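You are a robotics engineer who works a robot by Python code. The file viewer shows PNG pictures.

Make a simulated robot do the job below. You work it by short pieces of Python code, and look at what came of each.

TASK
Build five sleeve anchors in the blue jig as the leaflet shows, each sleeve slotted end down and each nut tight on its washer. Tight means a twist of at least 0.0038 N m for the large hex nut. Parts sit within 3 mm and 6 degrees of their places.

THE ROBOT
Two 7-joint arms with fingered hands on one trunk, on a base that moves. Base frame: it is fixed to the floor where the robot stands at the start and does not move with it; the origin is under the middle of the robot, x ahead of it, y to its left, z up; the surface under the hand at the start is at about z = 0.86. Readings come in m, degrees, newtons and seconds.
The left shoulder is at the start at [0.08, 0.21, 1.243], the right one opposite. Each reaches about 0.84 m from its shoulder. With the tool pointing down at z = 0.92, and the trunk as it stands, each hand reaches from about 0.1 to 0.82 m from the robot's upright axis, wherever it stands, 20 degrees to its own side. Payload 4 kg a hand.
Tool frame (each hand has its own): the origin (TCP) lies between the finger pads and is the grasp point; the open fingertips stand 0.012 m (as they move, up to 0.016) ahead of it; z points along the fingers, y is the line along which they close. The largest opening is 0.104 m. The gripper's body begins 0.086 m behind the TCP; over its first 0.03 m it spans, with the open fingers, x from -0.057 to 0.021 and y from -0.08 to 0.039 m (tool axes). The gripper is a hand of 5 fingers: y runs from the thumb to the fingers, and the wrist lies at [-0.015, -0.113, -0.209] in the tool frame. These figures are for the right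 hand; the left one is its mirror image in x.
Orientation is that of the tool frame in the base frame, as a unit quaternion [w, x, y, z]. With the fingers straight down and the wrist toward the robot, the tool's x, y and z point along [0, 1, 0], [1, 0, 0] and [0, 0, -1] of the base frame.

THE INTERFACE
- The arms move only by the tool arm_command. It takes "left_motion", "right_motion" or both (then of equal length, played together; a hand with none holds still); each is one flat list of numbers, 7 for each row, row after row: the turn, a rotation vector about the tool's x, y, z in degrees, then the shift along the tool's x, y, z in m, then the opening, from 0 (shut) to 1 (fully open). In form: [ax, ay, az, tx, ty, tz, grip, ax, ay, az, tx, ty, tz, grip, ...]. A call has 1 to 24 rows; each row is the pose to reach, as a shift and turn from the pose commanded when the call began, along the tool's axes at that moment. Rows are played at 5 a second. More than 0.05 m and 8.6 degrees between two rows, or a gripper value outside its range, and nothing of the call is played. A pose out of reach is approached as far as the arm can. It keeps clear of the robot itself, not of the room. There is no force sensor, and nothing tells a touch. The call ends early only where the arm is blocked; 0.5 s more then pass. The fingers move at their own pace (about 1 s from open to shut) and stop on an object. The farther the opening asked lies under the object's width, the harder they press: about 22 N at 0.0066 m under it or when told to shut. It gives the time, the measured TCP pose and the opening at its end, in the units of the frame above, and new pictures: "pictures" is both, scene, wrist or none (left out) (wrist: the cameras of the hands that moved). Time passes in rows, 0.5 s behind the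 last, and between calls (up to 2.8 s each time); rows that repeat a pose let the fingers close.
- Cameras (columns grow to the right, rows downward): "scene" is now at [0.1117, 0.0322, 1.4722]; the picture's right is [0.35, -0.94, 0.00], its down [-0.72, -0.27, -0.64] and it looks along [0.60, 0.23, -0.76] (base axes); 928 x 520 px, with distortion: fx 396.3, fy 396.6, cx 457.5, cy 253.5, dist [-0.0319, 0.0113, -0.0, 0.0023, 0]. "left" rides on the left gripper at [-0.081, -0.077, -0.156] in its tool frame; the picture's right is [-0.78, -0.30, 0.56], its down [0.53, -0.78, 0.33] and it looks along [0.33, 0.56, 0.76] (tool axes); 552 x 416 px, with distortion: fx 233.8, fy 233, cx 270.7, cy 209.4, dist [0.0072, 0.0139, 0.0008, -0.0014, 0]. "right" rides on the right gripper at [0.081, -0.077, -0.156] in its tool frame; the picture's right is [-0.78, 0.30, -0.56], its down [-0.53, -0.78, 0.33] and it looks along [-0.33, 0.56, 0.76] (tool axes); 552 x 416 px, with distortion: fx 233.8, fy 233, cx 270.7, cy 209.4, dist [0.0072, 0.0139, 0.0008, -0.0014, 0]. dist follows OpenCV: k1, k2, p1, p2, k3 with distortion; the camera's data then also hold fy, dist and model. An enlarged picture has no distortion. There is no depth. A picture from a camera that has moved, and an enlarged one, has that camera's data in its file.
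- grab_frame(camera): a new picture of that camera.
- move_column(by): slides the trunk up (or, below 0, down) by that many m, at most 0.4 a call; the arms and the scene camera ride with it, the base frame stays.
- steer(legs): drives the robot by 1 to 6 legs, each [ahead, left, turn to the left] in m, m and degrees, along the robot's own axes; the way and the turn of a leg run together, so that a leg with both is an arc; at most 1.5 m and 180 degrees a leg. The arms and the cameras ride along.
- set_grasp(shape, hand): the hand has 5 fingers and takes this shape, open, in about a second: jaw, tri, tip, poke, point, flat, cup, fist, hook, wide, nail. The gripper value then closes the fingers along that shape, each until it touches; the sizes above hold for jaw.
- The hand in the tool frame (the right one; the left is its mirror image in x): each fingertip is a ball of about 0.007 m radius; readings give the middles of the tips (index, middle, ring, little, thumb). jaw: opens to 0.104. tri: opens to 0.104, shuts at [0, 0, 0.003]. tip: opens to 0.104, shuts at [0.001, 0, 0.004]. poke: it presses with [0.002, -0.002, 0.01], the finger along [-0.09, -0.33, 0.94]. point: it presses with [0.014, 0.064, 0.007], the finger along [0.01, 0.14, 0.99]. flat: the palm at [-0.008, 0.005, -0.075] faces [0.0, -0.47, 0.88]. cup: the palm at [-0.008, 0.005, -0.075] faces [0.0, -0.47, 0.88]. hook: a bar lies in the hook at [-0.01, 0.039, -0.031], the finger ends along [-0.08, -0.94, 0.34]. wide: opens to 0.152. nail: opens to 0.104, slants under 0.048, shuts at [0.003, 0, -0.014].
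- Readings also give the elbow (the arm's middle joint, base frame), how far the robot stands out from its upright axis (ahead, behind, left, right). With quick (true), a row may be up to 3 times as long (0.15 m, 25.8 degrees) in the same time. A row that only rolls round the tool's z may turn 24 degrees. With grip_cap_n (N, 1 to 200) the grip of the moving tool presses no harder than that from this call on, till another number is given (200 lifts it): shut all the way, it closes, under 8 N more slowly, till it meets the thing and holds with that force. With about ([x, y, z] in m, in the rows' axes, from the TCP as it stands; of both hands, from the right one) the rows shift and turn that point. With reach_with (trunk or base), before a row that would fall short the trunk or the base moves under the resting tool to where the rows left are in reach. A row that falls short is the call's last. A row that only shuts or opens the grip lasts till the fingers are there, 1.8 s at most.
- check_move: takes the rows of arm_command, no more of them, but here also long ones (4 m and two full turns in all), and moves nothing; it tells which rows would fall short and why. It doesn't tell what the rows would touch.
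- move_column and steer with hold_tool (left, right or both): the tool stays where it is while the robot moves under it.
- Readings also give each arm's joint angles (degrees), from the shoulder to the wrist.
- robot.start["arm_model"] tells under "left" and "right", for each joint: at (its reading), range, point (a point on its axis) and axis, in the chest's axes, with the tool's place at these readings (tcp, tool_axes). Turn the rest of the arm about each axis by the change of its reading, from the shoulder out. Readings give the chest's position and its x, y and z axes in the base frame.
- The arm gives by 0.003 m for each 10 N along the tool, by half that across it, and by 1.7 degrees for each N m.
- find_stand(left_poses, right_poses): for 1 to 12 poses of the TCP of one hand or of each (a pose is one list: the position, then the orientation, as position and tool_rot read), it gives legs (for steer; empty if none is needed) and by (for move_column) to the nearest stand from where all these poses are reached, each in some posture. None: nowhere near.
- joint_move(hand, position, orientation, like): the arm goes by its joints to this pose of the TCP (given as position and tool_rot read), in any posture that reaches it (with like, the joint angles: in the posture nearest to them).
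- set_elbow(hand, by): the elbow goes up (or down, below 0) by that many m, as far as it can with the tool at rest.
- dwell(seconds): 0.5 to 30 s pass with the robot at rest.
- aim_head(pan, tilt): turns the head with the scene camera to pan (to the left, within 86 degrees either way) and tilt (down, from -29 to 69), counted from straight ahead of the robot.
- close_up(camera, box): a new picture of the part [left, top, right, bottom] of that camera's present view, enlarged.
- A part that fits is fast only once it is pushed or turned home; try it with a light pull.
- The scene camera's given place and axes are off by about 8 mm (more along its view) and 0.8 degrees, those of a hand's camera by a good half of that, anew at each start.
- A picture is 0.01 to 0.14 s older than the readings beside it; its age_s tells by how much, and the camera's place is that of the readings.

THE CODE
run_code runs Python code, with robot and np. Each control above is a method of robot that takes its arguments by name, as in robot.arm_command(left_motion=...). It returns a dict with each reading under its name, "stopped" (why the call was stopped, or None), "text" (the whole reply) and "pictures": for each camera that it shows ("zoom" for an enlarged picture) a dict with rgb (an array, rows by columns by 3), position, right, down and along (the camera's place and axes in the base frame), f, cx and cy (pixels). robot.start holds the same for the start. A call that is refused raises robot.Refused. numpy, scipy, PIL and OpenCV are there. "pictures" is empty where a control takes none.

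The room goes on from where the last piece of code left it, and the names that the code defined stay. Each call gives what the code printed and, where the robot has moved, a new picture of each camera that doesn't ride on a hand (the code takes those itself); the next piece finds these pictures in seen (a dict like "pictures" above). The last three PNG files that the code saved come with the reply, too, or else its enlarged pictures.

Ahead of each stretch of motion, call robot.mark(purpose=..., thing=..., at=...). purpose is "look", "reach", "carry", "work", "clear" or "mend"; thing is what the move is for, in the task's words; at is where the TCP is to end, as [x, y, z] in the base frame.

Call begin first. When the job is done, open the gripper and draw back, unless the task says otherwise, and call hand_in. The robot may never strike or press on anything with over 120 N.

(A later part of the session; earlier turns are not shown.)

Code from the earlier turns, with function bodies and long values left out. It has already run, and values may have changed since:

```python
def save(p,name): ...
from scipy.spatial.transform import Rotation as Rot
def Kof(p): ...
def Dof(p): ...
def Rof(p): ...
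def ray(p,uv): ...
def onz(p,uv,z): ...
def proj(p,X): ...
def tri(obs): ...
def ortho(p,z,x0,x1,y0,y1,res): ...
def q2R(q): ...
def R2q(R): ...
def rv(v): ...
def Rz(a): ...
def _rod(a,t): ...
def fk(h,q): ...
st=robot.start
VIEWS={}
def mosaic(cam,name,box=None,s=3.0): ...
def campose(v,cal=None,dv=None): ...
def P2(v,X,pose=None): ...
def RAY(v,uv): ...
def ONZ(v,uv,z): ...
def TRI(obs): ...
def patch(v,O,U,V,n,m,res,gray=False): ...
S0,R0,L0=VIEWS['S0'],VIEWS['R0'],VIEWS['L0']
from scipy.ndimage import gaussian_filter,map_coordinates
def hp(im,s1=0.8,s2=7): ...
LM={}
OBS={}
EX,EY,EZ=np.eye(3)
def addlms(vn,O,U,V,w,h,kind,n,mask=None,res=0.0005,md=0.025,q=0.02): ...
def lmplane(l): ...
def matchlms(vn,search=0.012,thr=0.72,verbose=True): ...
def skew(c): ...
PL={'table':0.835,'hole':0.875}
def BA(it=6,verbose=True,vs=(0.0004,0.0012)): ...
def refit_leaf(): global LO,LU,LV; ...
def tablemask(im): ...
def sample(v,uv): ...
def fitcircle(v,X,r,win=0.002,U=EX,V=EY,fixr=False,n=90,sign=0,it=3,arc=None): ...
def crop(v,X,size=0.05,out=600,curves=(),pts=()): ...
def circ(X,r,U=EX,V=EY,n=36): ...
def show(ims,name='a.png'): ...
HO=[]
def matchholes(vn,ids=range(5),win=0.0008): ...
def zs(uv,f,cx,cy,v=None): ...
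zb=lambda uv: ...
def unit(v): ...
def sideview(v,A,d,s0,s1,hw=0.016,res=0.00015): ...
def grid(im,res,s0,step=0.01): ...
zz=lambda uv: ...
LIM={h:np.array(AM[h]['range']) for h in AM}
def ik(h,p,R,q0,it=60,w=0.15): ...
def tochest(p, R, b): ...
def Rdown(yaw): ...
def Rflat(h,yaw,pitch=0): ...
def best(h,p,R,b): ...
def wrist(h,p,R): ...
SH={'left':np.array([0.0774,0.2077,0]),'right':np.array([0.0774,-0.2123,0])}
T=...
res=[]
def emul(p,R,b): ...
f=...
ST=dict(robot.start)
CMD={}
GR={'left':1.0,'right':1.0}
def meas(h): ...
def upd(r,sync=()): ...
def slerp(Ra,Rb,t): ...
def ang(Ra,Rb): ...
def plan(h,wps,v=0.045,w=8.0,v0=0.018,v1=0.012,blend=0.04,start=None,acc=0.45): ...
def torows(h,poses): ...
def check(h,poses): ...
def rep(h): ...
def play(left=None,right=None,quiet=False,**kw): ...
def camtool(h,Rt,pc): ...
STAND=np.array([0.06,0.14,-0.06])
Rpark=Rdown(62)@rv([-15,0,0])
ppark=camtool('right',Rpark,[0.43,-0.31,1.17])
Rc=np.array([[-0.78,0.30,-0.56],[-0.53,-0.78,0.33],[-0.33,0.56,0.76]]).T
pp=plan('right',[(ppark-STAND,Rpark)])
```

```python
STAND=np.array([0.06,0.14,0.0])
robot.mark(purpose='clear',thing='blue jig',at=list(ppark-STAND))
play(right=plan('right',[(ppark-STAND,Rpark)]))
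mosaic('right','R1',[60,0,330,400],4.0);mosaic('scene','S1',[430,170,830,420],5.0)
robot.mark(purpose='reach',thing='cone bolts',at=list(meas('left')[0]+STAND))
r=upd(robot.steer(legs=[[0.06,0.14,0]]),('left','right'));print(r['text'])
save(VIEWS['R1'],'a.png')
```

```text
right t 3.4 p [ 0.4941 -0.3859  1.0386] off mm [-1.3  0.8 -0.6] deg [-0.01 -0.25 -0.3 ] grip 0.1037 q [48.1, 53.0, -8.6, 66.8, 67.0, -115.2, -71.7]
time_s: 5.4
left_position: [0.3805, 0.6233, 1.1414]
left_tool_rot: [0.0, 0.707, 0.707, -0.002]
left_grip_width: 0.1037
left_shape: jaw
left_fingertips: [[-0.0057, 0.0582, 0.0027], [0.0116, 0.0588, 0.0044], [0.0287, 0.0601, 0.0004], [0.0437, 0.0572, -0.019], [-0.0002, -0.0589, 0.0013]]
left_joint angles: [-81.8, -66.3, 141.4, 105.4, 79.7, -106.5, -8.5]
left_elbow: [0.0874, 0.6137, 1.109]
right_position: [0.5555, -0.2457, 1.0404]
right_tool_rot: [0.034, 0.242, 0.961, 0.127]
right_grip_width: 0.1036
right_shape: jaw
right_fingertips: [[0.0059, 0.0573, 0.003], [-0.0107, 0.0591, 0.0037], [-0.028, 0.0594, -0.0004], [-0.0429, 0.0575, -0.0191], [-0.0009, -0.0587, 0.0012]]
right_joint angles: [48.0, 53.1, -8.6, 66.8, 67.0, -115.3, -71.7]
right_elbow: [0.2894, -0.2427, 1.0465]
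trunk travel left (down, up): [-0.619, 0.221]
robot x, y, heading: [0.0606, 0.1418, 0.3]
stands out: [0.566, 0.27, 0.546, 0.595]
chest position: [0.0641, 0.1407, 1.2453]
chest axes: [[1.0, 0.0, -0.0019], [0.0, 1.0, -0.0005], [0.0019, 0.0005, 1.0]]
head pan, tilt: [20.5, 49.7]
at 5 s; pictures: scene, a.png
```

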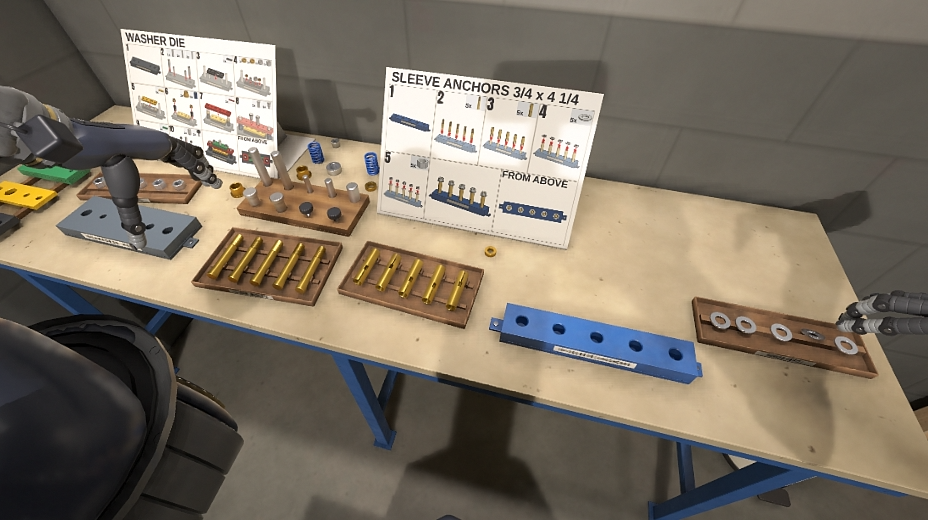

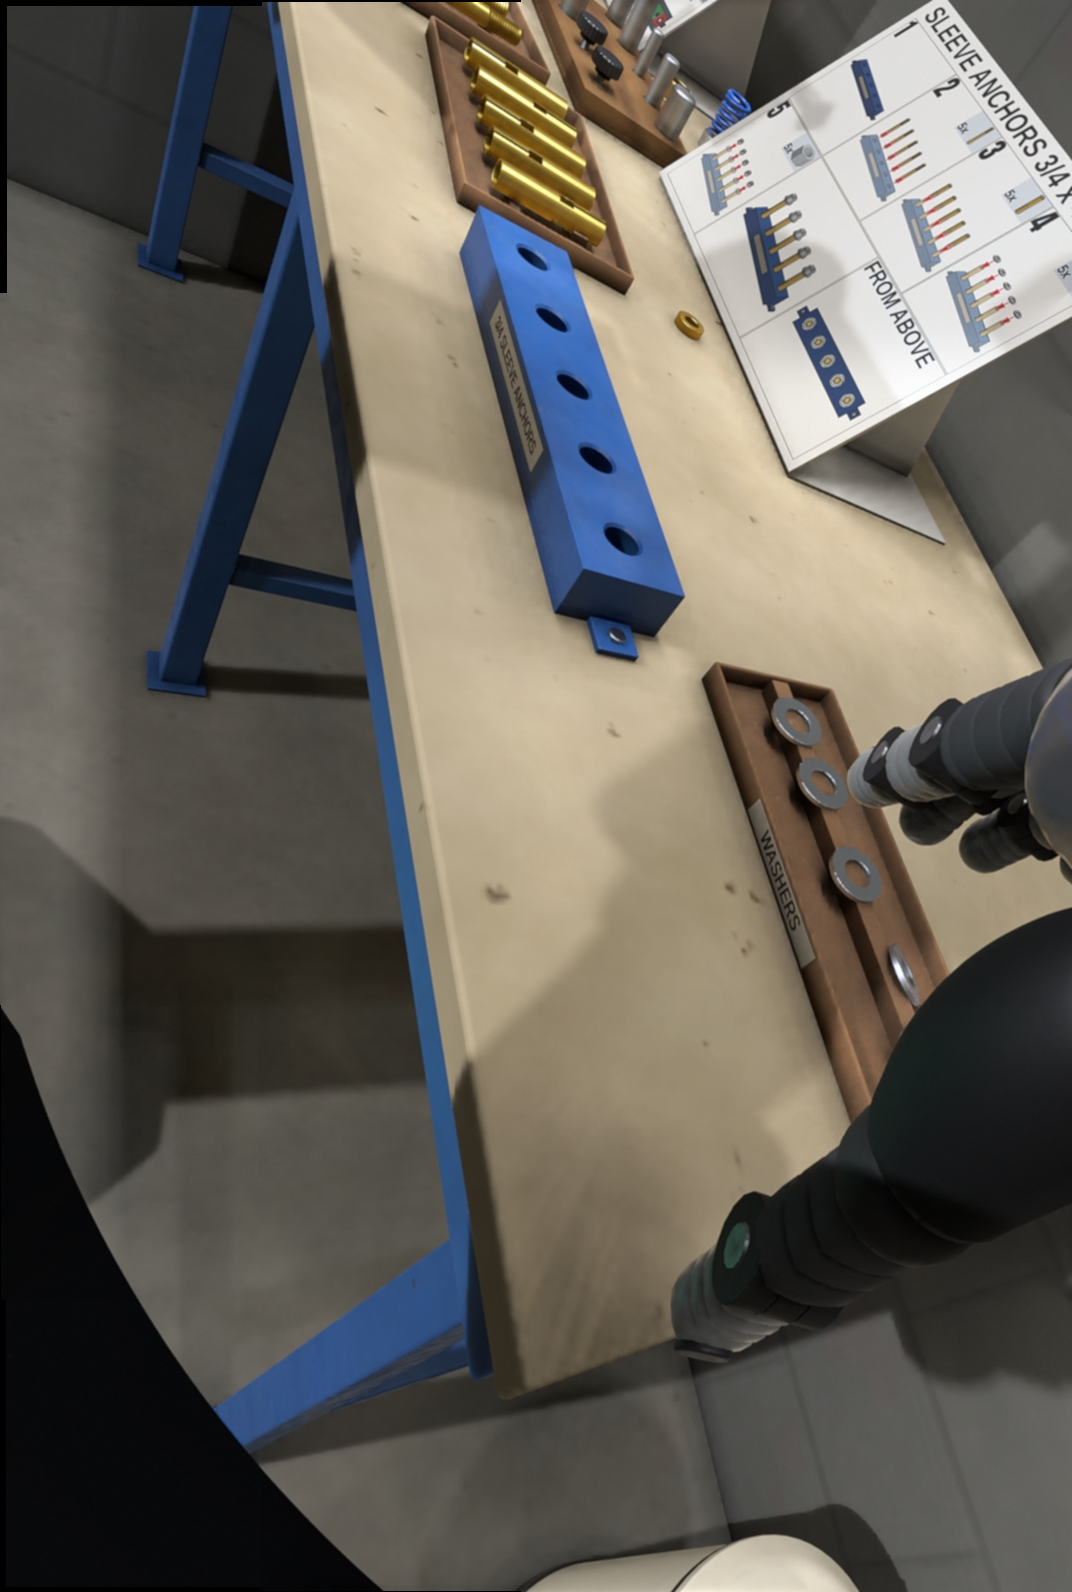

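```python
mosaic('scene','S2',[70,60,900,420],5.0);mosaic('right','R2',[90,0,330,330],4.0);mosaic('left','L2',[180,0,552,330],4.0)
addlms('S1',np.array([0.72,-0.15,PL['table']]),-EY,-EX,0.6,0.56,'table',40,mask=tablemask,q=0.01)
for vn in('R1','S1','S2','R2','L2','R0','S0'): matchlms(vn,search=0.012,thr=0.8)
BA(verbose=False);refit_leaf()
for vn in('R1','S1','S2','R2','L2','R0','S0','L0'): matchlms(vn,search=0.003)
BA();refit_leaf()
```

```text
R1 matched 76
S1 matched 25
S2 matched 89
R2 matched 70
L2 matched 28
R0 matched 39
S0 matched 2
R1 matched 75
S1 matched 26
S2 matched 90
R2 matched 69
L2 matched 29
R0 matched 39
S0 matched 2
L0 matched 55
scene [ 7.7  0.8 -3.4] [ 0.53 -0.52 -0.78] sd [1.4 1.6 1.9] [0.05 0.07 0.08]
left [ 3.5 -6.4  9.7] [ 0.23  0.27 -0.07] sd [1.5 1.8 1.7] [0.08 0.06 0.08]
right [ 3.2  2.4 -4.5] [ 0.26 -0.73 -0.27] sd [1.6 1.  1.4] [0.07 0.06 0.07]
{'table': (np.float64(0.8603), np.float64(0.002)), 'hole': (np.float64(0.8944), np.float64(0.002))}
L0 57 med mm 0.05 dv [-0.18 -0.17  0.17] [-0.02   0.002 -0.003]
L2 29 med mm 0.06 dv [ 0.34  0.12 -0.3 ] [ 0.002 -0.006 -0.007]
R0 43 med mm 0.06 dv [-0.23 -0.04  0.  ] [-0.02   0.056  0.07 ]
R1 75 med mm 0.07 dv [-0.62 -0.1  -0.1 ] [ 0.077  0.016 -0.056]
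R2 69 med mm 0.07 dv [0.69 0.23 0.22] [-0.016  0.015  0.034]
S0 93 med mm 0.04 dv [ 0.07 -0.2   0.03] [ 0.008 -0.005  0.006]
S1 35 med mm 0.04 dv [-0.04 -0.09  0.04] [ 0.006 -0.01   0.   ]
S2 90 med mm 0.05 dv [-0.03  0.25 -0.06] [-0.012  0.005  0.01 ]
at 5 s; pictures: 172_zoom.png, 173_zoom.png, 174_zoom.png
```

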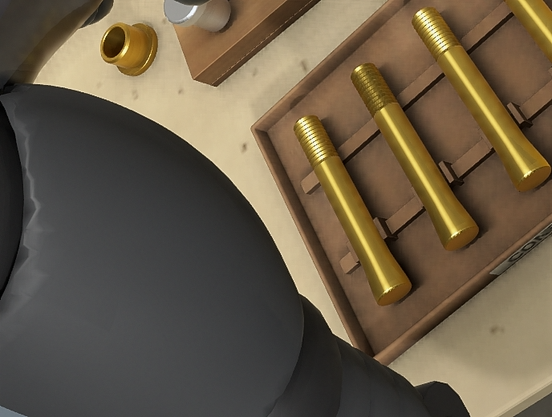

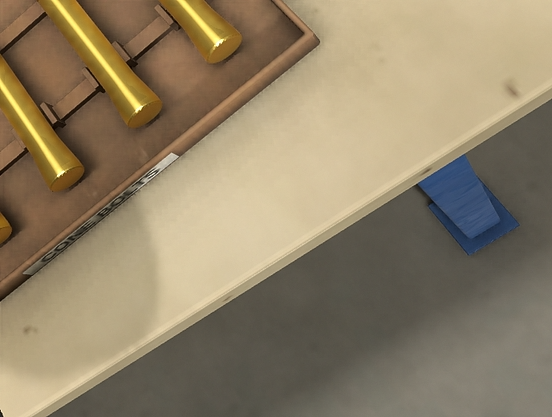

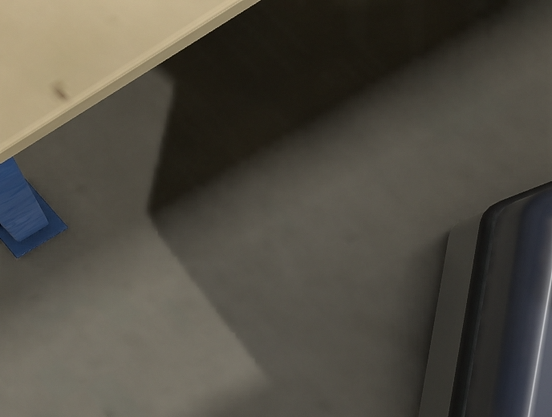

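```python
def sphere_sil(v,X,r,n=24):
    R,t=campose(v);d=unit(X-t);U=unit(np.cross(d,[0.3,0.2,0.9]));V=np.cross(d,U);return circ(X,r,U,V,n)
def tips(h,st_=None):
    s=ST if st_ is None else st_
    return np.array(s[h+'_position'])+np.array(s[h+'_fingertips'])@q2R(s[h+'_tool_rot']).T
S2,R2,L2,R1,S1=[VIEWS[k] for k in('S2','R2','L2','R1','S1')]
tl,tr=tips('left'),tips('right');tl0,tr0=tips('left',robot.start),tips('right',robot.start)
f=lambda v,T_,i:crop(v,T_[i],0.06,300,[sphere_sil(v,X,0.007) for X in T_])
show([[f(L2,tl,0),f(L2,tl,4),f(S2,tl,0),f(S2,tl,4)],[f(R0,tr0,0),f(R0,tr0,4),f(S2,tr,0),f(S0,tr0,4)]])
```

```text
at 5 s; pictures: a.png
```

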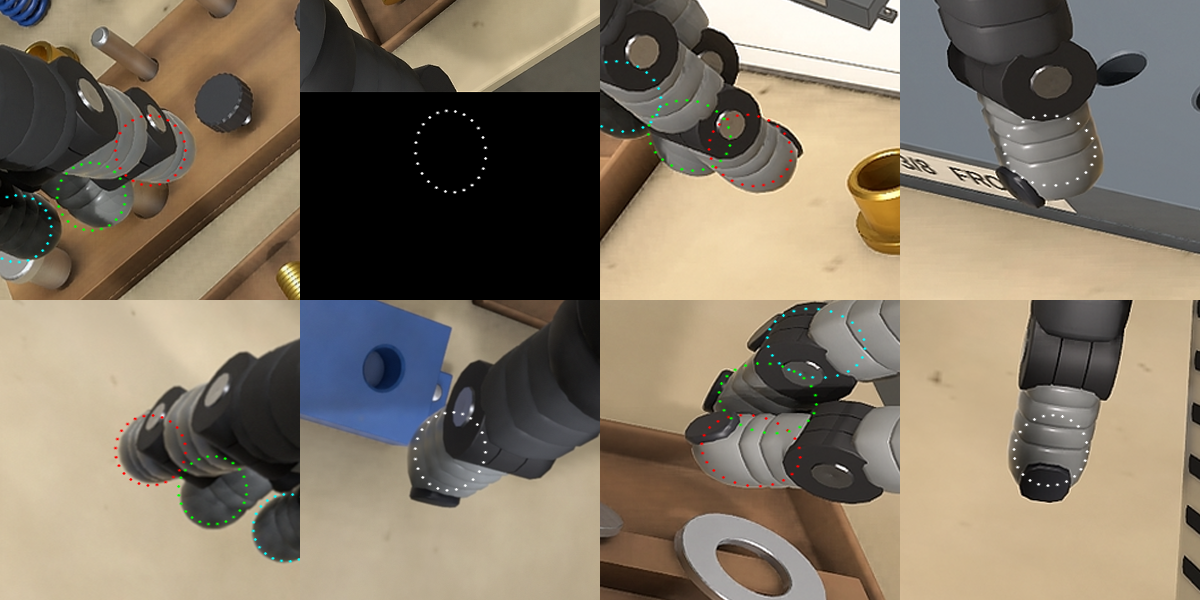

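```python
PRI={'scene':(0.008,0.012),'left':(0.005,0.007),'right':(0.005,0.007)}
for vn in('R1','S1','S2','R2'): matchholes(vn)
BA(verbose=[],vs=(0.0005,0.0012))
def yel(im): return (im[...,1]-im[...,2])/(im.sum(-1)+60)
BOLT=dict(L=0.1065,prof=[(s,0.0078) for s in np.arange(0.024,0.102,0.002)]+[(s,0.0094-0.0016*(s-0.001)/0.019) for s in np.arange(0.004,0.018,0.002)],ends=[(0.0003,0.0092,-1),(0.1053,0.0078,1)])
SLV=dict(L=0.079,prof=[(s,0.0094) for s in np.arange(0.003,0.077,0.002)],ends=[(0.0,0.0093,-1),(0.079,0.0093,1)])
def cylpts(v,A,d,M,rng=(-1,1),ends=True):
    R,t=campose(v);X=[];N=[];S=[];K=[]
    for s,r in M['prof']:
        if not rng[0]<=s<=rng[1]: continue
        C=A+d*s;w=t-C;w=w-d*(w@d);D=np.linalg.norm(w);w/=D;n=np.cross(d,w);a=r/D
        for sg in(1,-1):
            m=sg*n*np.sqrt(1-a*a)+w*a;X.append(C+r*m);N.append(m);S.append(s);K.append(0)
    for j,(s,r,sg) in enumerate(M['ends'] if ends else []):
        if not rng[0]-0.004<=s<=rng[1]+0.004: continue
        C=A+d*s;w=t-C;fac=np.sign(sg*(w@d));w=unit(w-d*(w@d));n=np.cross(d,w)
        for a in np.radians(np.linspace(-60,60,13)):
            m=-fac*w*np.cos(a)+n*np.sin(a);tg=np.cross(d,m);P_=C+r*m;nn=unit(np.cross(tg,P_-t));nn*=np.sign(nn@(d*sg))
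            X.append(P_);N.append(nn);S.append(s);K.append(1+j)
    return np.array(X),np.array(N),np.array(S),np.array(K)
def fitcyl(vs,A,d,M,win=0.003,it=4,rng=(-1,1),ends=True,thr=0.02,prior=None,feat=yel,info=None):
    A=np.array(A,float);d=unit(d)
    for k in range(it):
        U=unit(np.cross(d,[0.1,0.3,0.2] if abs(d[2])>0.9 else EZ));V=np.cross(d,U);J=[];E=[];Wt=[];VI=[];KK=[]
        for iv,v in enumerate(vs):
            X,N,S,K=cylpts(v,A,d,M,rng[iv] if isinstance(rng,list) else rng,ends)
            if len(X)==0: continue
            rs=np.arange(-win-0.0005,win+0.00051,0.00005);tg=np.cross(N,unit(A-campose(v)[1]))
            im=sum(sample(v,P2(v,X[:,None]+tg[:,None]*o+N[:,None]*rs[None,:,None])) for o in(-0.0005,0,0.0005))/3
            y=gaussian_filter(feat(im),(0,3));g=-np.gradient(y,axis=1)[:,10:-10]/0.05;j=g.argmax(1);stg=g.max(1);e=rs[10:-10][j]
            yin=y[np.arange(len(y)),np.maximum(j,0)]
            ok=(stg>thr)&(j>0)&(j<g.shape[1]-1)&(im.sum(-1).min(1)>0)
            if feat is yel: ok&=yin>0.12
            Jv=np.c_[N,(N@U)*S,(N@V)*S,(K==0)*1.0,(K==2)*(N@d)]
            J.append(Jv[ok]);E.append(e[ok]);VI.append(np.full(ok.sum(),iv));KK.append(K[ok])
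        J=np.vstack(J);E=np.concatenate(E);VI=np.concatenate(VI);KK=np.concatenate(KK);w=np.ones(len(E))
        Pm=np.diag([0.02,0.02,0.02,0.002,0.002,1.0,0.3]);pe=np.zeros(7)
        if prior is not None:
            Pm,pe=prior(A,d,U,V,Pm,pe)
        for _ in range(15):
            x=np.linalg.lstsq(np.vstack([J*w[:,None],Pm]),np.r_[E*w,pe],rcond=None)[0];rr=E-J@x;w=1/(1+(rr/max(0.00015,1.5*np.median(abs(rr))))**2)
        A=A+x[:3];d=unit(d+x[3]*U+x[4]*V);win=max(0.0008,win*0.55)
    inf=dict(n=[int(((VI==i)&(w>0.3)).sum()) for i in range(len(vs))],ends=[int(((KK==j)&(w>0.3)).sum()) for j in(1,2)],res=round(np.median(abs(rr))*1000,3),dr=round(x[5]*1000,2),dL=round(x[6]*1000,2))
    return A,d,inf
def cylcrop(v,A,d,M,size=0.13,out=400): return crop(v,A+d*M['L']/2,size,out,[cylpts(v,A,d,M)[0]])
BO=[];SL=[]
for uv,uv2 in zip([(194,327),(306,344),(424,360),(545,378),(668,397)],[(362,133),(467,147),(578,162),(692,178),(805,194)]):
    A=ONZ(S0,zb(uv),0.876);d=unit(ONZ(S0,zb(uv2),0.876)-A);A,d,inf=fitcyl([S0,S2,L2],A,d,BOLT);BO.append((A,d));print(A,d,np.degrees(np.arctan2(d[1],d[0])).round(1),inf)
for uv in [(175,248),(294,277),(415,308),(540,340),(667,372)]:
    A=ONZ(S0,zz(uv),0.879);A,d,inf=fitcyl([S0,S2,L2,L0],A,[1,0.06,0],SLV);SL.append((A,d));print(A,d,np.degrees(np.arctan2(d[1],d[0])).round(1),inf)
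show([[cylcrop(S2,*BO[4],BOLT,out=500),cylcrop(L2,*BO[4],BOLT,out=500)],[cylcrop(S2,*SL[2],SLV,0.1,500),cylcrop(L2,*SL[2],SLV,0.1,500)]])
```

```text
R1 0 [0.45 0.64 0.  ] 11.33 0.177
R1 1 [0.5  0.47 0.  ] 11.07 0.121
R1 2 [0.29 0.55 0.  ] 11.04 0.16
R1 3 [0.01 0.49 0.  ] 11.09 0.156
R1 4 [2.01 1.82 0.  ] 9.99 0.136
S1 0 [0.03 0.05 0.  ] 11.49 0.09
S1 1 [-0.08  0.03  0.  ] 11.49 0.053
S1 2 [-0.09 -0.    0.  ] 11.48 0.042
S1 3 [-0.08  0.02  0.  ] 11.47 0.044
S1 4 [ 1.85 -0.12  0.  ] 10.52 0.225
S2 0 [-0.08  0.01  0.  ] 11.5 0.009
S2 1 [-0.13  0.04  0.  ] 11.52 0.046
S2 2 [-0.12  0.02  0.  ] 11.51 0.042
S2 3 [-0.09  0.03  0.  ] 11.51 0.046
S2 4 [ 1.55 -0.47  0.  ] 10.6 0.185
R2 0 [0.29 0.28 0.  ] 11.09 0.144
R2 1 [-0.05  0.29  0.  ] 11.06 0.229
R2 2 [0.1  0.31 0.  ] 11.22 0.205
R2 3 [-0.03  0.3   0.  ] 11.21 0.139
R2 4 [1.72 1.22 0.  ] 10.09 0.083
[0.4241 0.768  0.8767] [0.9817 0.1904 0.0052] 11.0 {'n': [89, 91, 75], 'ends': [25, 12], 'res': np.float64(0.061), 'dr': np.float64(0.0), 'dL': np.float64(0.02)}
[0.4328 0.7244 0.8766] [0.9816 0.1907 0.0058] 11.0 {'n': [92, 94, 65], 'ends': [23, 14], 'res': np.float64(0.055), 'dr': np.float64(0.0), 'dL': np.float64(-0.07)}
[0.4416 0.6792 0.8768] [0.9812 0.1929 0.003 ] 11.1 {'n': [88, 100, 67], 'ends': [24, 13], 'res': np.float64(0.063), 'dr': np.float64(0.01), 'dL': np.float64(0.03)}
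[0.4508 0.633  0.8768] [0.9813 0.1926 0.0019] 11.1 {'n': [92, 89, 58], 'ends': [28, 14], 'res': np.float64(0.055), 'dr': np.float64(-0.0), 'dL': np.float64(-0.01)}
[0.4598 0.5882 0.8766] [0.9813 0.1923 0.0024] 11.1 {'n': [83, 84, 54], 'ends': [23, 23], 'res': np.float64(0.138), 'dr': np.float64(-0.04), 'dL': np.float64(0.02)}
[0.5169 0.4973 0.8792] [ 0.9978  0.0659 -0.0002] 3.8 {'n': [66, 61, 77, 72], 'ends': [37, 31], 'res': np.float64(0.104), 'dr': np.float64(-0.29), 'dL': np.float64(0.15)}
[0.5204 0.4518 0.878 ] [0.9983 0.0564 0.0164] 3.2 {'n': [84, 88, 71, 42], 'ends': [43, 39], 'res': np.float64(0.183), 'dr': np.float64(0.12), 'dL': np.float64(-0.37)}
[0.5239 0.4062 0.8776] [0.998  0.0625 0.0124] 3.6 {'n': [82, 64, 71, 65], 'ends': [35, 41], 'res': np.float64(0.167), 'dr': np.float64(0.07), 'dL': np.float64(-0.12)}
[0.5268 0.3601 0.8781] [0.9978 0.0656 0.001 ] 3.8 {'n': [67, 81, 80, 50], 'ends': [34, 34], 'res': np.float64(0.138), 'dr': np.float64(0.24), 'dL': np.float64(0.4)}
[0.5294 0.3143 0.8794] [ 0.9979  0.0654 -0.0017] 3.7 {'n': [82, 81, 54, 70], 'ends': [37, 37], 'res': np.float64(0.095), 'dr': np.float64(-0.28), 'dL': np.float64(0.09)}
at 5 s; pictures: a.png
```

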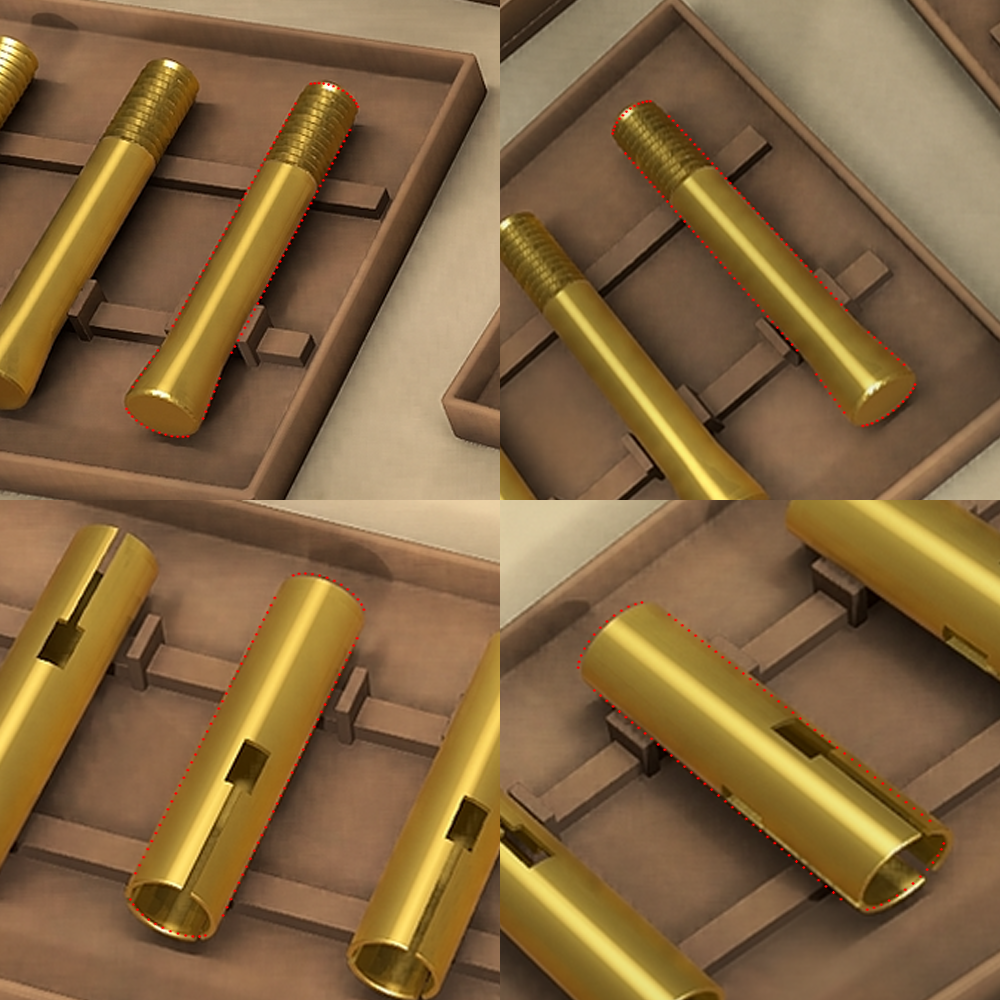

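```python
LM['hole4']['X']=2*LM['hole3']['X']-LM['hole2']['X']
for vn in('S1','S2'): matchholes(vn,[4])
for k in list(OBS):
    if k[0] in('R1','R2') and k[1].startswith('hole'): OBS.pop(k)
BA(verbose=[],vs=(0.0005,0.0012))
_yel0=yel
def yel(im): return np.clip((im[...,1]-im[...,2])/(im.sum(-1)+60),0.075,0.19)
fitcyl.__defaults__=(0.003,4,(-1,1),True,0.02,None,yel,None)
for i in range(5):
    A,d,inf=fitcyl([S0,S2,L2],*BO[i],BOLT,it=5);BO[i]=(A,d);print(A,d,np.degrees(np.arctan2(d[1],d[0])).round(1),inf)
for i in range(5):
    A,d,inf=fitcyl([S0,S2,L2,L0],*SL[i],SLV,it=5);SL[i]=(A,d);print(A,d,np.degrees(np.arctan2(d[1],d[0])).round(1),inf)
def top(v,A,d,z,s0=-0.02,s1=0.125,hw=0.035,res=0.0002):
    d=unit([d[0],d[1],0]);O=A+d*(s0+s1)/2;O[2]=z
    return grid(patch(v,O,d,np.cross(d,EZ),int((s1-s0)/res),int(2*hw/res),res),res,s0)
show([[top(v,*BO[4],0.8687) for v in(S2,L2)],[top(v,*SL[2],0.8792) for v in(S2,L2)]])
```

```text
S1 4 [-0.04 -0.03  0.  ] 11.48 0.049
S2 4 [-0.04  0.03  0.  ] 11.48 0.04
[0.4242 0.7679 0.877 ] [0.9813 0.1922 0.0021] 11.1 {'n': [84, 75, 70], 'ends': [26, 16], 'res': np.float64(0.083), 'dr': np.float64(-0.03), 'dL': np.float64(0.03)}
[0.4329 0.7244 0.8769] [0.9816 0.1911 0.003 ] 11.0 {'n': [73, 86, 57], 'ends': [26, 18], 'res': np.float64(0.088), 'dr': np.float64(-0.12), 'dL': np.float64(-0.02)}
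[0.4417 0.6793 0.8769] [0.9814 0.1921 0.0024] 11.1 {'n': [71, 79, 56], 'ends': [24, 17], 'res': np.float64(0.088), 'dr': np.float64(-0.08), 'dL': np.float64(0.01)}
[0.4509 0.633  0.8769] [0.9812 0.1929 0.0009] 11.1 {'n': [78, 80, 60], 'ends': [27, 19], 'res': np.float64(0.098), 'dr': np.float64(-0.06), 'dL': np.float64(0.07)}
[0.4591 0.588  0.8772] [0.9812 0.1928 0.0016] 11.1 {'n': [72, 80, 81], 'ends': [20, 21], 'res': np.float64(0.093), 'dr': np.float64(-0.35), 'dL': np.float64(0.56)}
[0.5153 0.4972 0.879 ] [0.9979 0.0647 0.0014] 3.7 {'n': [80, 57, 79, 63], 'ends': [32, 29], 'res': np.float64(0.115), 'dr': np.float64(-0.25), 'dL': np.float64(0.63)}
[0.5185 0.4514 0.8792] [0.9978 0.0656 0.0023] 3.8 {'n': [71, 66, 75, 71], 'ends': [35, 36], 'res': np.float64(0.147), 'dr': np.float64(-0.25), 'dL': np.float64(0.53)}
[0.5222 0.4057 0.8781] [ 0.9978  0.0664 -0.0011] 3.8 {'n': [70, 82, 79, 27], 'ends': [33, 44], 'res': np.float64(0.124), 'dr': np.float64(0.27), 'dL': np.float64(0.69)}
[0.5253 0.36   0.8781] [ 0.9979  0.0646 -0.0002] 3.7 {'n': [69, 85, 85, 47], 'ends': [38, 42], 'res': np.float64(0.119), 'dr': np.float64(0.24), 'dL': np.float64(0.67)}
[0.528  0.3143 0.8792] [0.9979 0.0644 0.0014] 3.7 {'n': [83, 88, 62, 36], 'ends': [30, 32], 'res': np.float64(0.098), 'dr': np.float64(-0.25), 'dL': np.float64(0.37)}
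at 5 s; pictures: a.png
```

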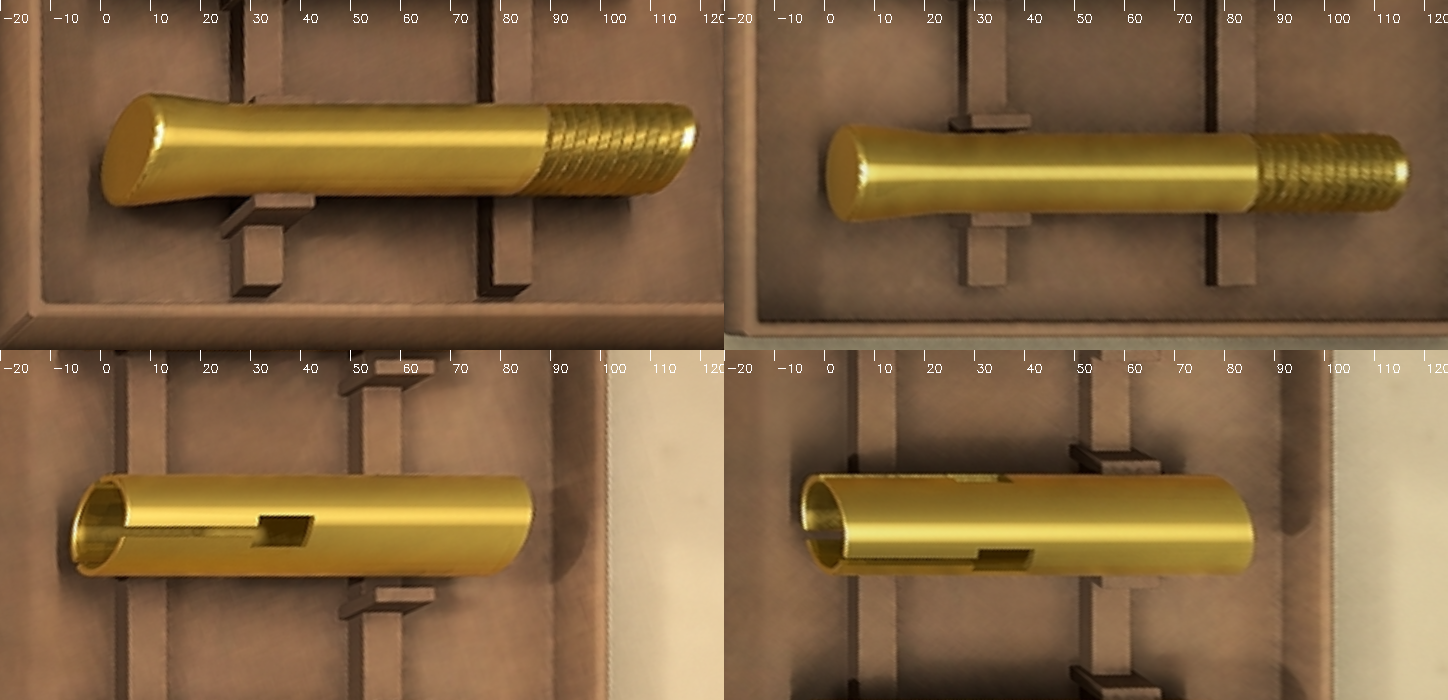

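```python
def chest(): return np.array(ST['chest position']),np.array(ST['chest axes']).T
def ikb(h,p,R,q0,**k):
    c,C=chest();return ik(h,C.T@(np.array(p)-c),C.T@R,q0,**k)
def fkb(h,q):
    c,C=chest();p,R,pts,axs=fk(h,q);return C@p+c,C@R,pts@C.T+c
def Rpick(h,d):
    x=unit([d[0],d[1],0])*(-1 if h=='left' else 1);z=-EZ;return np.array([x,np.cross(z,x),z]).T
A,d=BO[4];Rp=Rpick('left',d);pg=A+d*0.082;ph=pg+[0,0,0.085]
robot.mark(purpose='reach',thing='cone bolt',at=list(ph))
r=upd(robot.set_grasp(shape='tri',hand='left'));print(ST['left_fingertips'],ST['left_grip_width'])
q0=np.array(ST['left_joint angles'])
for s in([-5,58,65,53,96,71,-113],[-5,30,40,70,110,80,-100],[-5,58,65,53,-84,-71,67]):
    q1,e,m=ikb('left',ph,Rp,s);print(q1.round(),e,m)
    for t in np.linspace(0,1,7):
        p,R,pts=fkb('left',q0+(q1-q0)*t);print('   ',p.round(2),pts[3].round(2),pts[5].round(2))
v=mosaic('left','tmp',[130,120,420,380],1.9);save(v,'a.png')
```

```text
[[-0.0076, 0.0583, 0.0025], [0.0086, 0.0591, 0.0039], [0.025, -0.0078, -0.0492], [0.0371, -0.0095, -0.0564], [-0.0002, -0.0589, 0.0013]] 0.1022
[ -21.   73.   85.   80.   80.   66. -131.] 4.769564150641766e-15 41.161568246248834
    [0.38 0.62 1.14] [0.09 0.61 1.11] [0.27 0.64 1.35]
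    [0.43 0.65 1.07] [0.07 0.53 1.02] [0.24 0.68 1.21]
    [0.47 0.69 1.  ] [0.08 0.42 0.96] [0.24 0.65 1.07]
    [0.47 0.72 0.94] [0.14 0.32 0.95] [0.28 0.58 0.97]
    [0.48 0.71 0.89] [0.23 0.24 0.98] [0.37 0.51 0.96]
    [0.5  0.66 0.88] [0.33 0.21 1.05] [0.48 0.47 1.03]
    [0.54 0.6  0.96] [0.4  0.23 1.16] [0.55 0.49 1.17]
[ -21.   69.   80.   80.   85.   69. -131.] 3.3936096808705613e-15 40.653081587392734
    [0.38 0.62 1.14] [0.09 0.61 1.11] [0.27 0.64 1.35]
    [0.44 0.65 1.07] [0.06 0.53 1.02] [0.25 0.68 1.21]
    [0.47 0.69 1.01] [0.08 0.43 0.96] [0.24 0.65 1.07]
    [0.48 0.72 0.95] [0.14 0.33 0.95] [0.29 0.58 0.98]
    [0.48 0.71 0.89] [0.22 0.25 0.97] [0.38 0.51 0.96]
    [0.5  0.66 0.89] [0.32 0.22 1.04] [0.48 0.47 1.03]
    [0.54 0.6  0.96] [0.4  0.23 1.14] [0.55 0.49 1.17]
[-19.  64.  74.  80. -89. -74.  48.] 7.936529033507481e-16 40.55315588759866
    [0.38 0.62 1.14] [0.09 0.61 1.11] [0.27 0.64 1.35]
    [0.33 0.68 0.99] [0.06 0.53 1.02] [0.25 0.68 1.21]
    [0.28 0.65 0.84] [0.07 0.43 0.97] [0.25 0.66 1.07]
    [0.28 0.57 0.74] [0.13 0.34 0.95] [0.29 0.59 0.98]
    [0.35 0.51 0.73] [0.21 0.26 0.97] [0.38 0.51 0.96]
    [0.46 0.52 0.8 ] [0.31 0.23 1.02] [0.48 0.48 1.03]
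    [0.54 0.6  0.96] [0.39 0.24 1.11] [0.55 0.49 1.17]
at 6 s; pictures: scene, a.png
```

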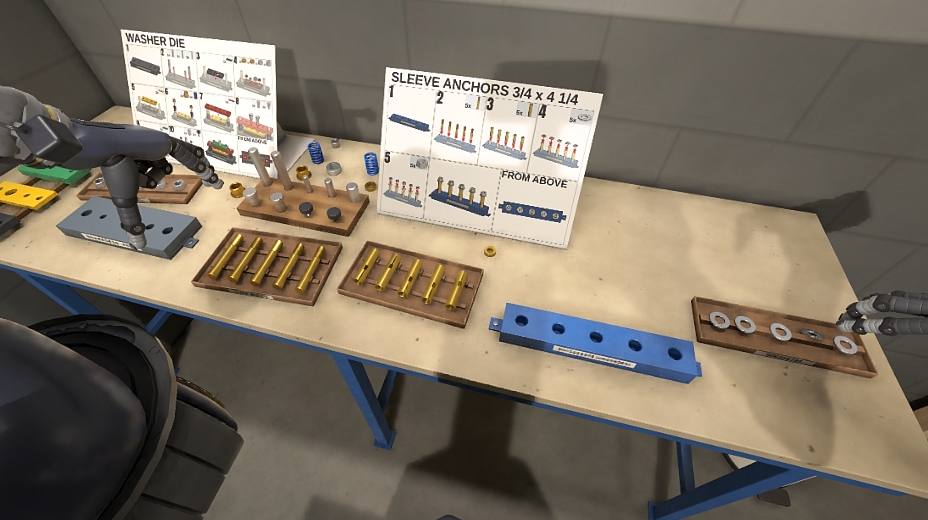

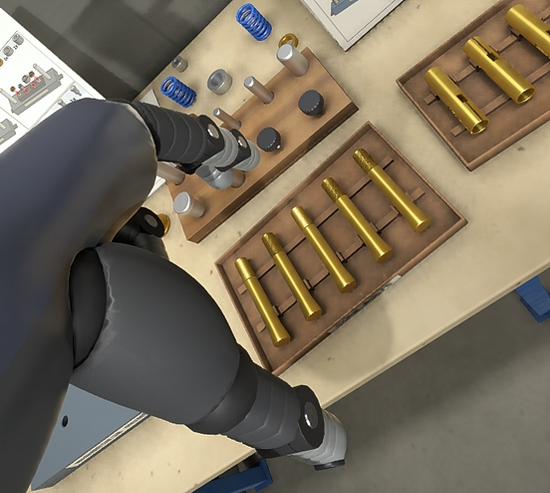

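```python
ph=pg+[0,0,0.20]
q1,e,m=ikb('left',ph,Rp,[-5,58,65,53,96,71,-113]);print(q1.round(),e,m)
for t in np.linspace(0,1,9):
    p,R,pts=fkb('left',q0+(q1-q0)*t);print('   ',p.round(2),pts[3].round(2),pts[5].round(2))
robot.mark(purpose='reach',thing='cone bolt',at=list(ph))
try:
    r=upd(robot.joint_move(hand='left',position=[float(x) for x in ph],orientation=R2q(Rp),like=[float(x) for x in q1]));CMD['left']=(ph,Rp);print(r['stopped']);rep('left')
    mosaic('left','L3',[100,0,552,416],3.5);save(VIEWS['L3'],'a.png')
except robot.Refused as ex: print('refused',ex)
```

```text
[ -21.   91.   83.   81.   65.   69. -136.] 2.163367069989012e-15 32.600552027234386
    [0.38 0.62 1.14] [0.09 0.61 1.11] [0.27 0.64 1.35]
    [0.42 0.64 1.07] [0.07 0.54 1.03] [0.25 0.68 1.23]
    [0.46 0.67 1.01] [0.08 0.46 0.97] [0.24 0.67 1.11]
    [0.48 0.68 0.96] [0.11 0.36 0.95] [0.26 0.61 1.02]
    [0.5  0.69 0.92] [0.17 0.28 0.95] [0.31 0.55 0.97]
    [0.52 0.67 0.9 ] [0.25 0.22 0.99] [0.39 0.48 0.97]
    [0.53 0.65 0.92] [0.32 0.19 1.06] [0.48 0.45 1.03]
    [0.55 0.63 0.98] [0.38 0.19 1.15] [0.54 0.45 1.15]
    [0.54 0.6  1.08] [0.41 0.22 1.25] [0.55 0.49 1.29]
refused it found no way there; nothing moved
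at 6 s; pictures: scene
```

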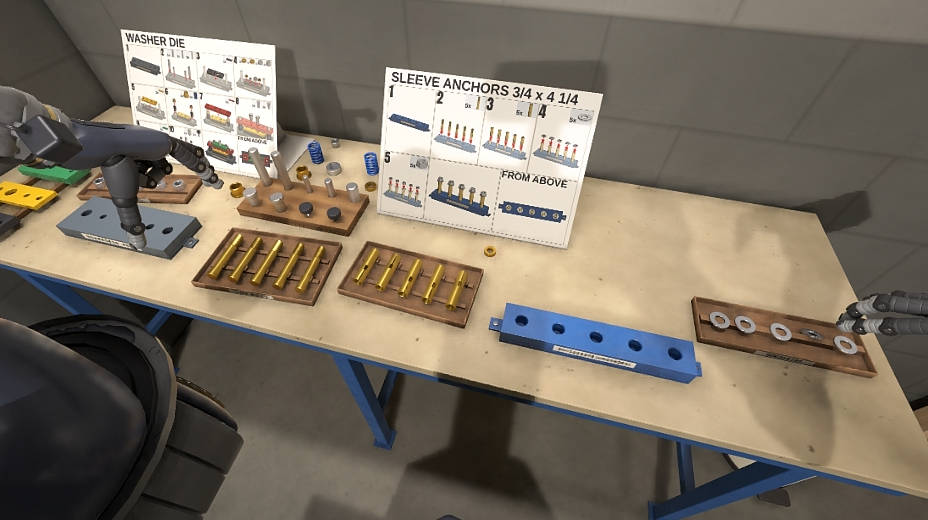

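```python
rng=np.random.default_rng(0)
ph=pg+[0,0,0.09];qh,_,_=ikb('left',ph,Rp,[-5,58,65,53,96,71,-113])
def seg(qa,qb,n=9):
    Ps=[fkb('left',qa+(qb-qa)*t) for t in np.linspace(0,1,n)];P_=np.array([x[0] for x in Ps]);a,b=P_[0],P_[-1]
    u=b-a;t=np.clip((P_-a)@u/(u@u+1e-9),0,1);dev=np.linalg.norm(P_-a-t[:,None]*u,axis=1).max()
    return min(a[2],b[2])-P_[:,2].min(),dev,P_,np.array([x[2] for x in Ps])
def cost(q):
    sink,dev,P_,pts=seg(q0,q,7);p,R,_=fkb('left',q)
    el=pts[:,3]-chest()[0]
    c=max(0,sink-0.02)*100+max(0,dev-0.13)*100+max(0,1.04-p[2])*100+max(0,P_[:,0].max()-0.6)*50+max(0,0.22-np.hypot(el[:,0],el[:,1]).min())*50
    c+=max(0,40-q[5])*0.2+max(0,20-q[1])*0.2+np.linalg.norm(p-ph)*8+ang(R,Rp)/40+np.linalg.norm(q-qh)/100
    c+=np.maximum(0,np.maximum(LIM['left'][:,0]+20-q,q-LIM['left'][:,1]+20)).sum()*0.2
    return c
from scipy.optimize import minimize
out=[]
for s in([-30,25,60,100,90,45,-90],[-20,60,90,110,60,40,-120],[0,25,20,90,130,60,-100]):
    o=minimize(cost,s,method='Powell',options=dict(maxfev=1200));q=o.x;sink,dev,P_,pts=seg(q0,q);p,R,_=fkb('left',q)
    print(round(o.fun,2),q.round(),round(sink,3),round(dev,3),p.round(3),round(ang(R,Rp)),R[:,2].round(2),'minz',P_[:,2].min().round(3));out.append((o.fun,q))
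print(qh.round())
```

```text
4.13 [-35.  20.  61.  98.  90.  45. -90.] 0.013 0.03 [0.548 0.641 1.04 ] 59 [ 0.49  0.68 -0.55] minz 1.027
5.15 [ -32.   59.   92.  104.   60.   40. -118.] 0.021 0.102 [0.382 0.697 1.04 ] 39 [-0.18  0.6  -0.78] minz 1.019
3.68 [ -3.  27.  34.  98. 137.  58. -94.] 0.019 0.058 [0.597 0.653 1.04 ] 54 [ 0.76  0.28 -0.58] minz 1.021
[ -21.   74.   85.   80.   80.   66. -131.]
at 6 s; pictures: none, as the robot has not moved
```

```python
qm=out[0][1];pm,Rm,_=fkb('left',qm);Rm=Rot.from_matrix(Rm).as_matrix()
robot.mark(purpose='reach',thing='cone bolt',at=list(pm))
try:
    r=upd(robot.joint_move(hand='left',position=[float(x) for x in pm],orientation=R2q(Rm),like=[float(x) for x in qm]));CMD['left']=(pm,Rm);print(r['stopped']);rep('left')
    mosaic('left','L3',[100,0,552,416],3.5);save(VIEWS['L3'],'a.png')
    pp=plan('left',[(ph,Rp,0.31)]);print(len(pp),check('left',pp))
except robot.Refused as ex: print('refused',ex)
```

```text
refused it found no way there; nothing moved
at 6 s; pictures: scene
```

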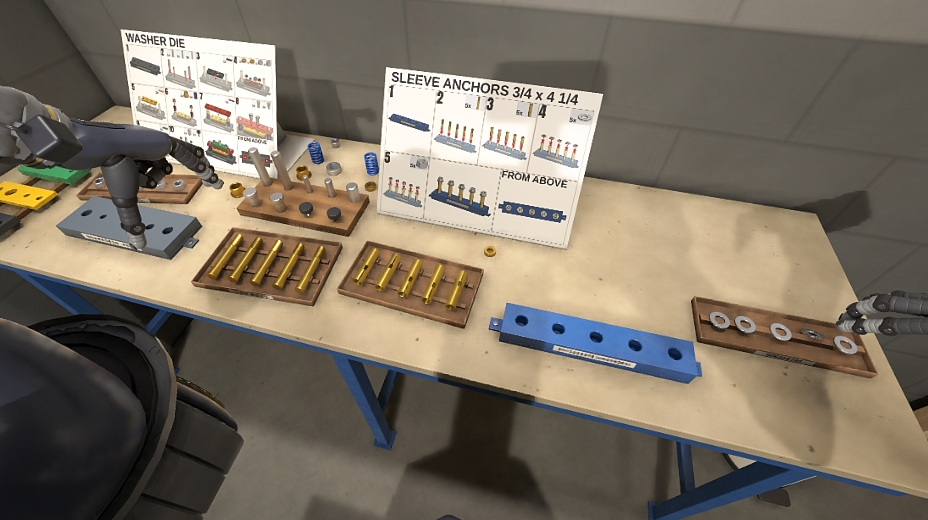

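```python
print(robot.find_stand(left_poses=[[float(x) for x in pm]+R2q(Rm)])['text'])
print(robot.find_stand(left_poses=[[float(x) for x in pg]+R2q(Rp)])['text'])
CMD['left']=meas('left')
print(check('left',plan('left',[(pm,Rm)])))
pp=plan('left',[(ph,Rp,0.31),(pg,Rp)]);print(len(pp),check('left',pp))
H5=LM['hole4']['X']
pp=plan('left',[(ph,Rp,0.31),(pg,Rp),(pg+[0,0,0.12],Rp),(H5+[0,0,0.16],Rflat('left',-35)),(H5+[0,0,0.06],Rflat('left',-35))]);print(len(pp),check('left',pp))
show([np.zeros((8,8,3),np.uint8)])
```

```text
legs: []
by: 0.0
legs: []
by: 0.0
every row is in reach
left fingertips at the last pose, as now bent (base frame): [[0.547, 0.68, 1.084], [0.533, 0.686, 1.077], [0.502, 0.608, 1.051], [0.489, 0.606, 1.049], [0.556, 0.602, 0.996]]
17 left hand would fall short: row 11, 12, 13, 14, 15, 16, 17 (row 11: joint 1, 2 at its end (1 is at the shoulder); short by 0.004 m and 1.0 degrees; another posture of the arm reaches the last pose; with reach_with the robot looks for a place from which the rows are in reach)
left fingertips at the last pose, as now bent (base frame): [[0.535, 0.662, 0.874], [0.518, 0.66, 0.873], [0.516, 0.591, 0.927], [0.504, 0.587, 0.933], [0.55, 0.546, 0.875]]
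35 left hand would fall short: row 8, 9, 10, 11, 12, 13, 14, 15, 16, 17, 18, 19, 20, 21, 22, 23, 24 (row 8: joint 1, 2 at its end (1 is at the shoulder); short by 0.009 m and 4.0 degrees; another posture of the arm reaches the last pose; with reach_with the robot looks for a place from which the rows are in reach)
left fingertips at the last pose, as now bent (base frame): [[0.604, -0.012, 0.963], [0.606, -0.012, 0.946], [0.523, -0.036, 0.93], [0.518, -0.033, 0.918], [0.536, -0.107, 0.955]]
at 6 s; pictures: scene, a.png
```

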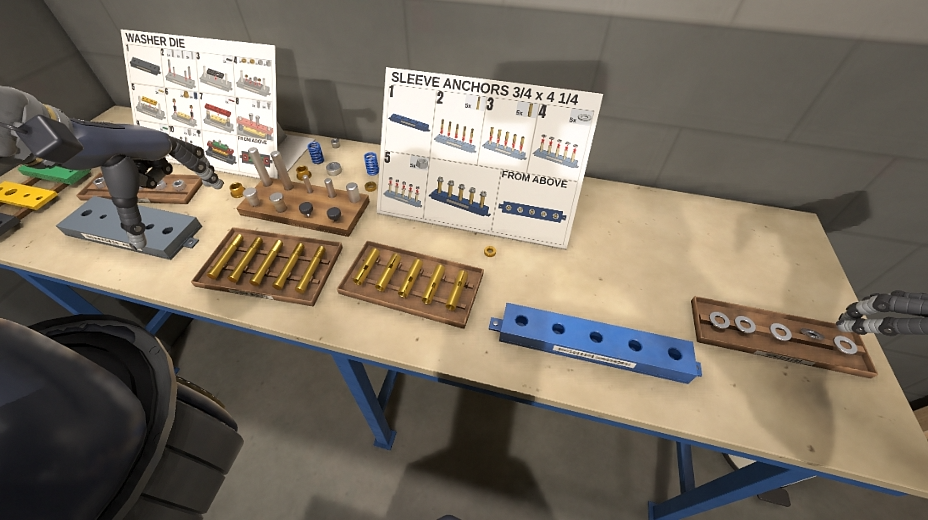

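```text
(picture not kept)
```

```python
def swivel(h,q,step=6,n=8):
    out=[np.array(q,float)];p,R,_,_=fk(h,q)
    for sg in(1,-1):
        qq=np.array(q,float);last=None
        for i in range(n):
            pp,RR,pts,axs=fk(h,qq);J=np.vstack([np.cross(axs,pp-pts).T,axs.T]);N=np.linalg.svd(J)[2][-1]
            N=N*(sg*np.sign(N[2]) if last is None else np.sign(N@last));last=N
            qq,e,m=ik(h,p,R,qq+N*step*2,it=5)
            if e>1e-3 or m<1: break
            out.append(qq)
    return out
for q in sorted(swivel('left',qm),key=lambda q:q[2]):
    s=seg(q0,q);print(q.round(),round(s[0],3),round(s[1],3),(s[3][-1,3]-chest()[0]).round(2))
print()
for q in sorted(swivel('left',out[2][1]),key=lambda q:q[2]):
    s=seg(q0,q);print(q.round(),round(s[0],3),round(s[1],3),(s[3][-1,3]-chest()[0]).round(2))
```

```text
[ 23.  12. -10.  98. 103.  62. -88.] 0.104 0.131 [ 0.11  0.23 -0.3 ]
[ 15.  11.  -1.  98. 102.  60. -88.] 0.092 0.116 [ 0.12  0.22 -0.3 ]
[  7.  12.   8.  98. 101.  59. -88.] 0.08 0.101 [ 0.12  0.21 -0.3 ]
[ -0.  12.  17.  98. 100.  57. -89.] 0.067 0.087 [ 0.12  0.2  -0.3 ]
[ -8.  13.  26.  98.  99.  55. -89.] 0.054 0.072 [ 0.12  0.19 -0.3 ]
[-16.  14.  35.  98.  97.  54. -89.] 0.041 0.059 [ 0.13  0.18 -0.3 ]
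[-23.  15.  44.  98.  95.  51. -90.] 0.03 0.047 [ 0.13  0.17 -0.29]
[-29.  17.  53.  98.  93.  48. -90.] 0.02 0.037 [ 0.14  0.16 -0.29]
[-35.  20.  61.  98.  90.  45. -90.] 0.013 0.03 [ 0.14  0.14 -0.28]
[-40.  24.  70.  98.  86.  41. -90.] 0.011 0.027 [ 0.15  0.12 -0.28]
[-44.  29.  77.  98.  81.  36. -89.] 0.014 0.027 [ 0.17  0.1  -0.26]
[-45.  34.  83.  98.  75.  31. -87.] 0.024 0.033 [ 0.18  0.08 -0.25]
[-46.  39.  88.  98.  67.  26. -83.] 0.037 0.042 [ 0.19  0.06 -0.23]
[-46.  43.  92.  98.  59.  22. -78.] 0.052 0.056 [ 0.21  0.05 -0.22]
[-46.  47.  95.  98.  50.  19. -73.] 0.068 0.072 [ 0.22  0.04 -0.2 ]
[-45.  50.  97.  98.  41.  17. -66.] 0.083 0.088 [ 0.23  0.03 -0.19]
[-45.  52.  99.  98.  32.  15. -59.] 0.098 0.103 [ 0.23  0.03 -0.18]

[ 52.  28. -38.  98. 150.  73. -73.] 0.056 0.133 [ 0.14  0.32 -0.27]
[ 46.  26. -29.  98. 148.  71. -76.] 0.051 0.124 [ 0.15  0.3  -0.28]
[ 39.  25. -20.  98. 146.  69. -79.] 0.046 0.114 [ 0.16  0.28 -0.28]
[ 32.  24. -11.  98. 144.  68. -81.] 0.04 0.104 [ 0.16  0.27 -0.28]
[ 25.  23.  -2.  98. 143.  66. -84.] 0.034 0.092 [ 0.17  0.25 -0.28]
[ 18.  24.   7.  98. 141.  64. -86.] 0.031 0.081 [ 0.18  0.24 -0.28]
[ 11.  24.  16.  98. 140.  62. -89.] 0.027 0.072 [ 0.18  0.22 -0.28]
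[  4.  25.  25.  98. 138.  60. -92.] 0.021 0.065 [ 0.19  0.21 -0.28]
[ -3.  27.  34.  98. 137.  58. -94.] 0.019 0.058 [ 0.2   0.19 -0.27]
[ -9.  29.  43.  98. 136.  56. -98.] 0.017 0.052 [ 0.21  0.17 -0.27]
[ -15.   32.   52.   98.  134.   52. -101.] 0.015 0.048 [ 0.22  0.15 -0.26]
[ -20.   36.   60.   98.  132.   49. -106.] 0.014 0.048 [ 0.23  0.13 -0.25]
[ -24.   41.   68.   98.  131.   45. -111.] 0.014 0.05 [ 0.25  0.11 -0.23]
[ -27.   47.   75.   98.  130.   40. -117.] 0.016 0.052 [ 0.26  0.09 -0.21]
[ -28.   53.   81.   98.  130.   36. -123.] 0.018 0.055 [ 0.28  0.08 -0.18]
[ -29.   59.   87.   98.  131.   31. -130.] 0.022 0.06 [ 0.29  0.07 -0.16]
[ -29.   65.   92.   98.  133.   27. -138.] 0.026 0.066 [ 0.3   0.06 -0.13]
at 6 s; pictures: none, as the robot has not moved
```

```python
def tryjm(h,q,thing):
    p,R,_=fkb(h,q);R=Rot.from_matrix(R).as_matrix()
    robot.mark(purpose='reach',thing=thing,at=list(p))
    try:
        r=upd(robot.joint_move(hand=h,position=[float(x) for x in p],orientation=R2q(R),like=[float(x) for x in q]));CMD[h]=(p,R);print(r['stopped']);rep(h);return True
    except robot.Refused as ex: print('refused',np.round(q),ex);return False
ok=tryjm('left',np.array([4,27,25,98,136,60,-94.]),'cone bolt')
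```

```text
refused [  4.  27.  25.  98. 136.  60. -94.] it found no way there; nothing moved
at 6 s; pictures: scene
```

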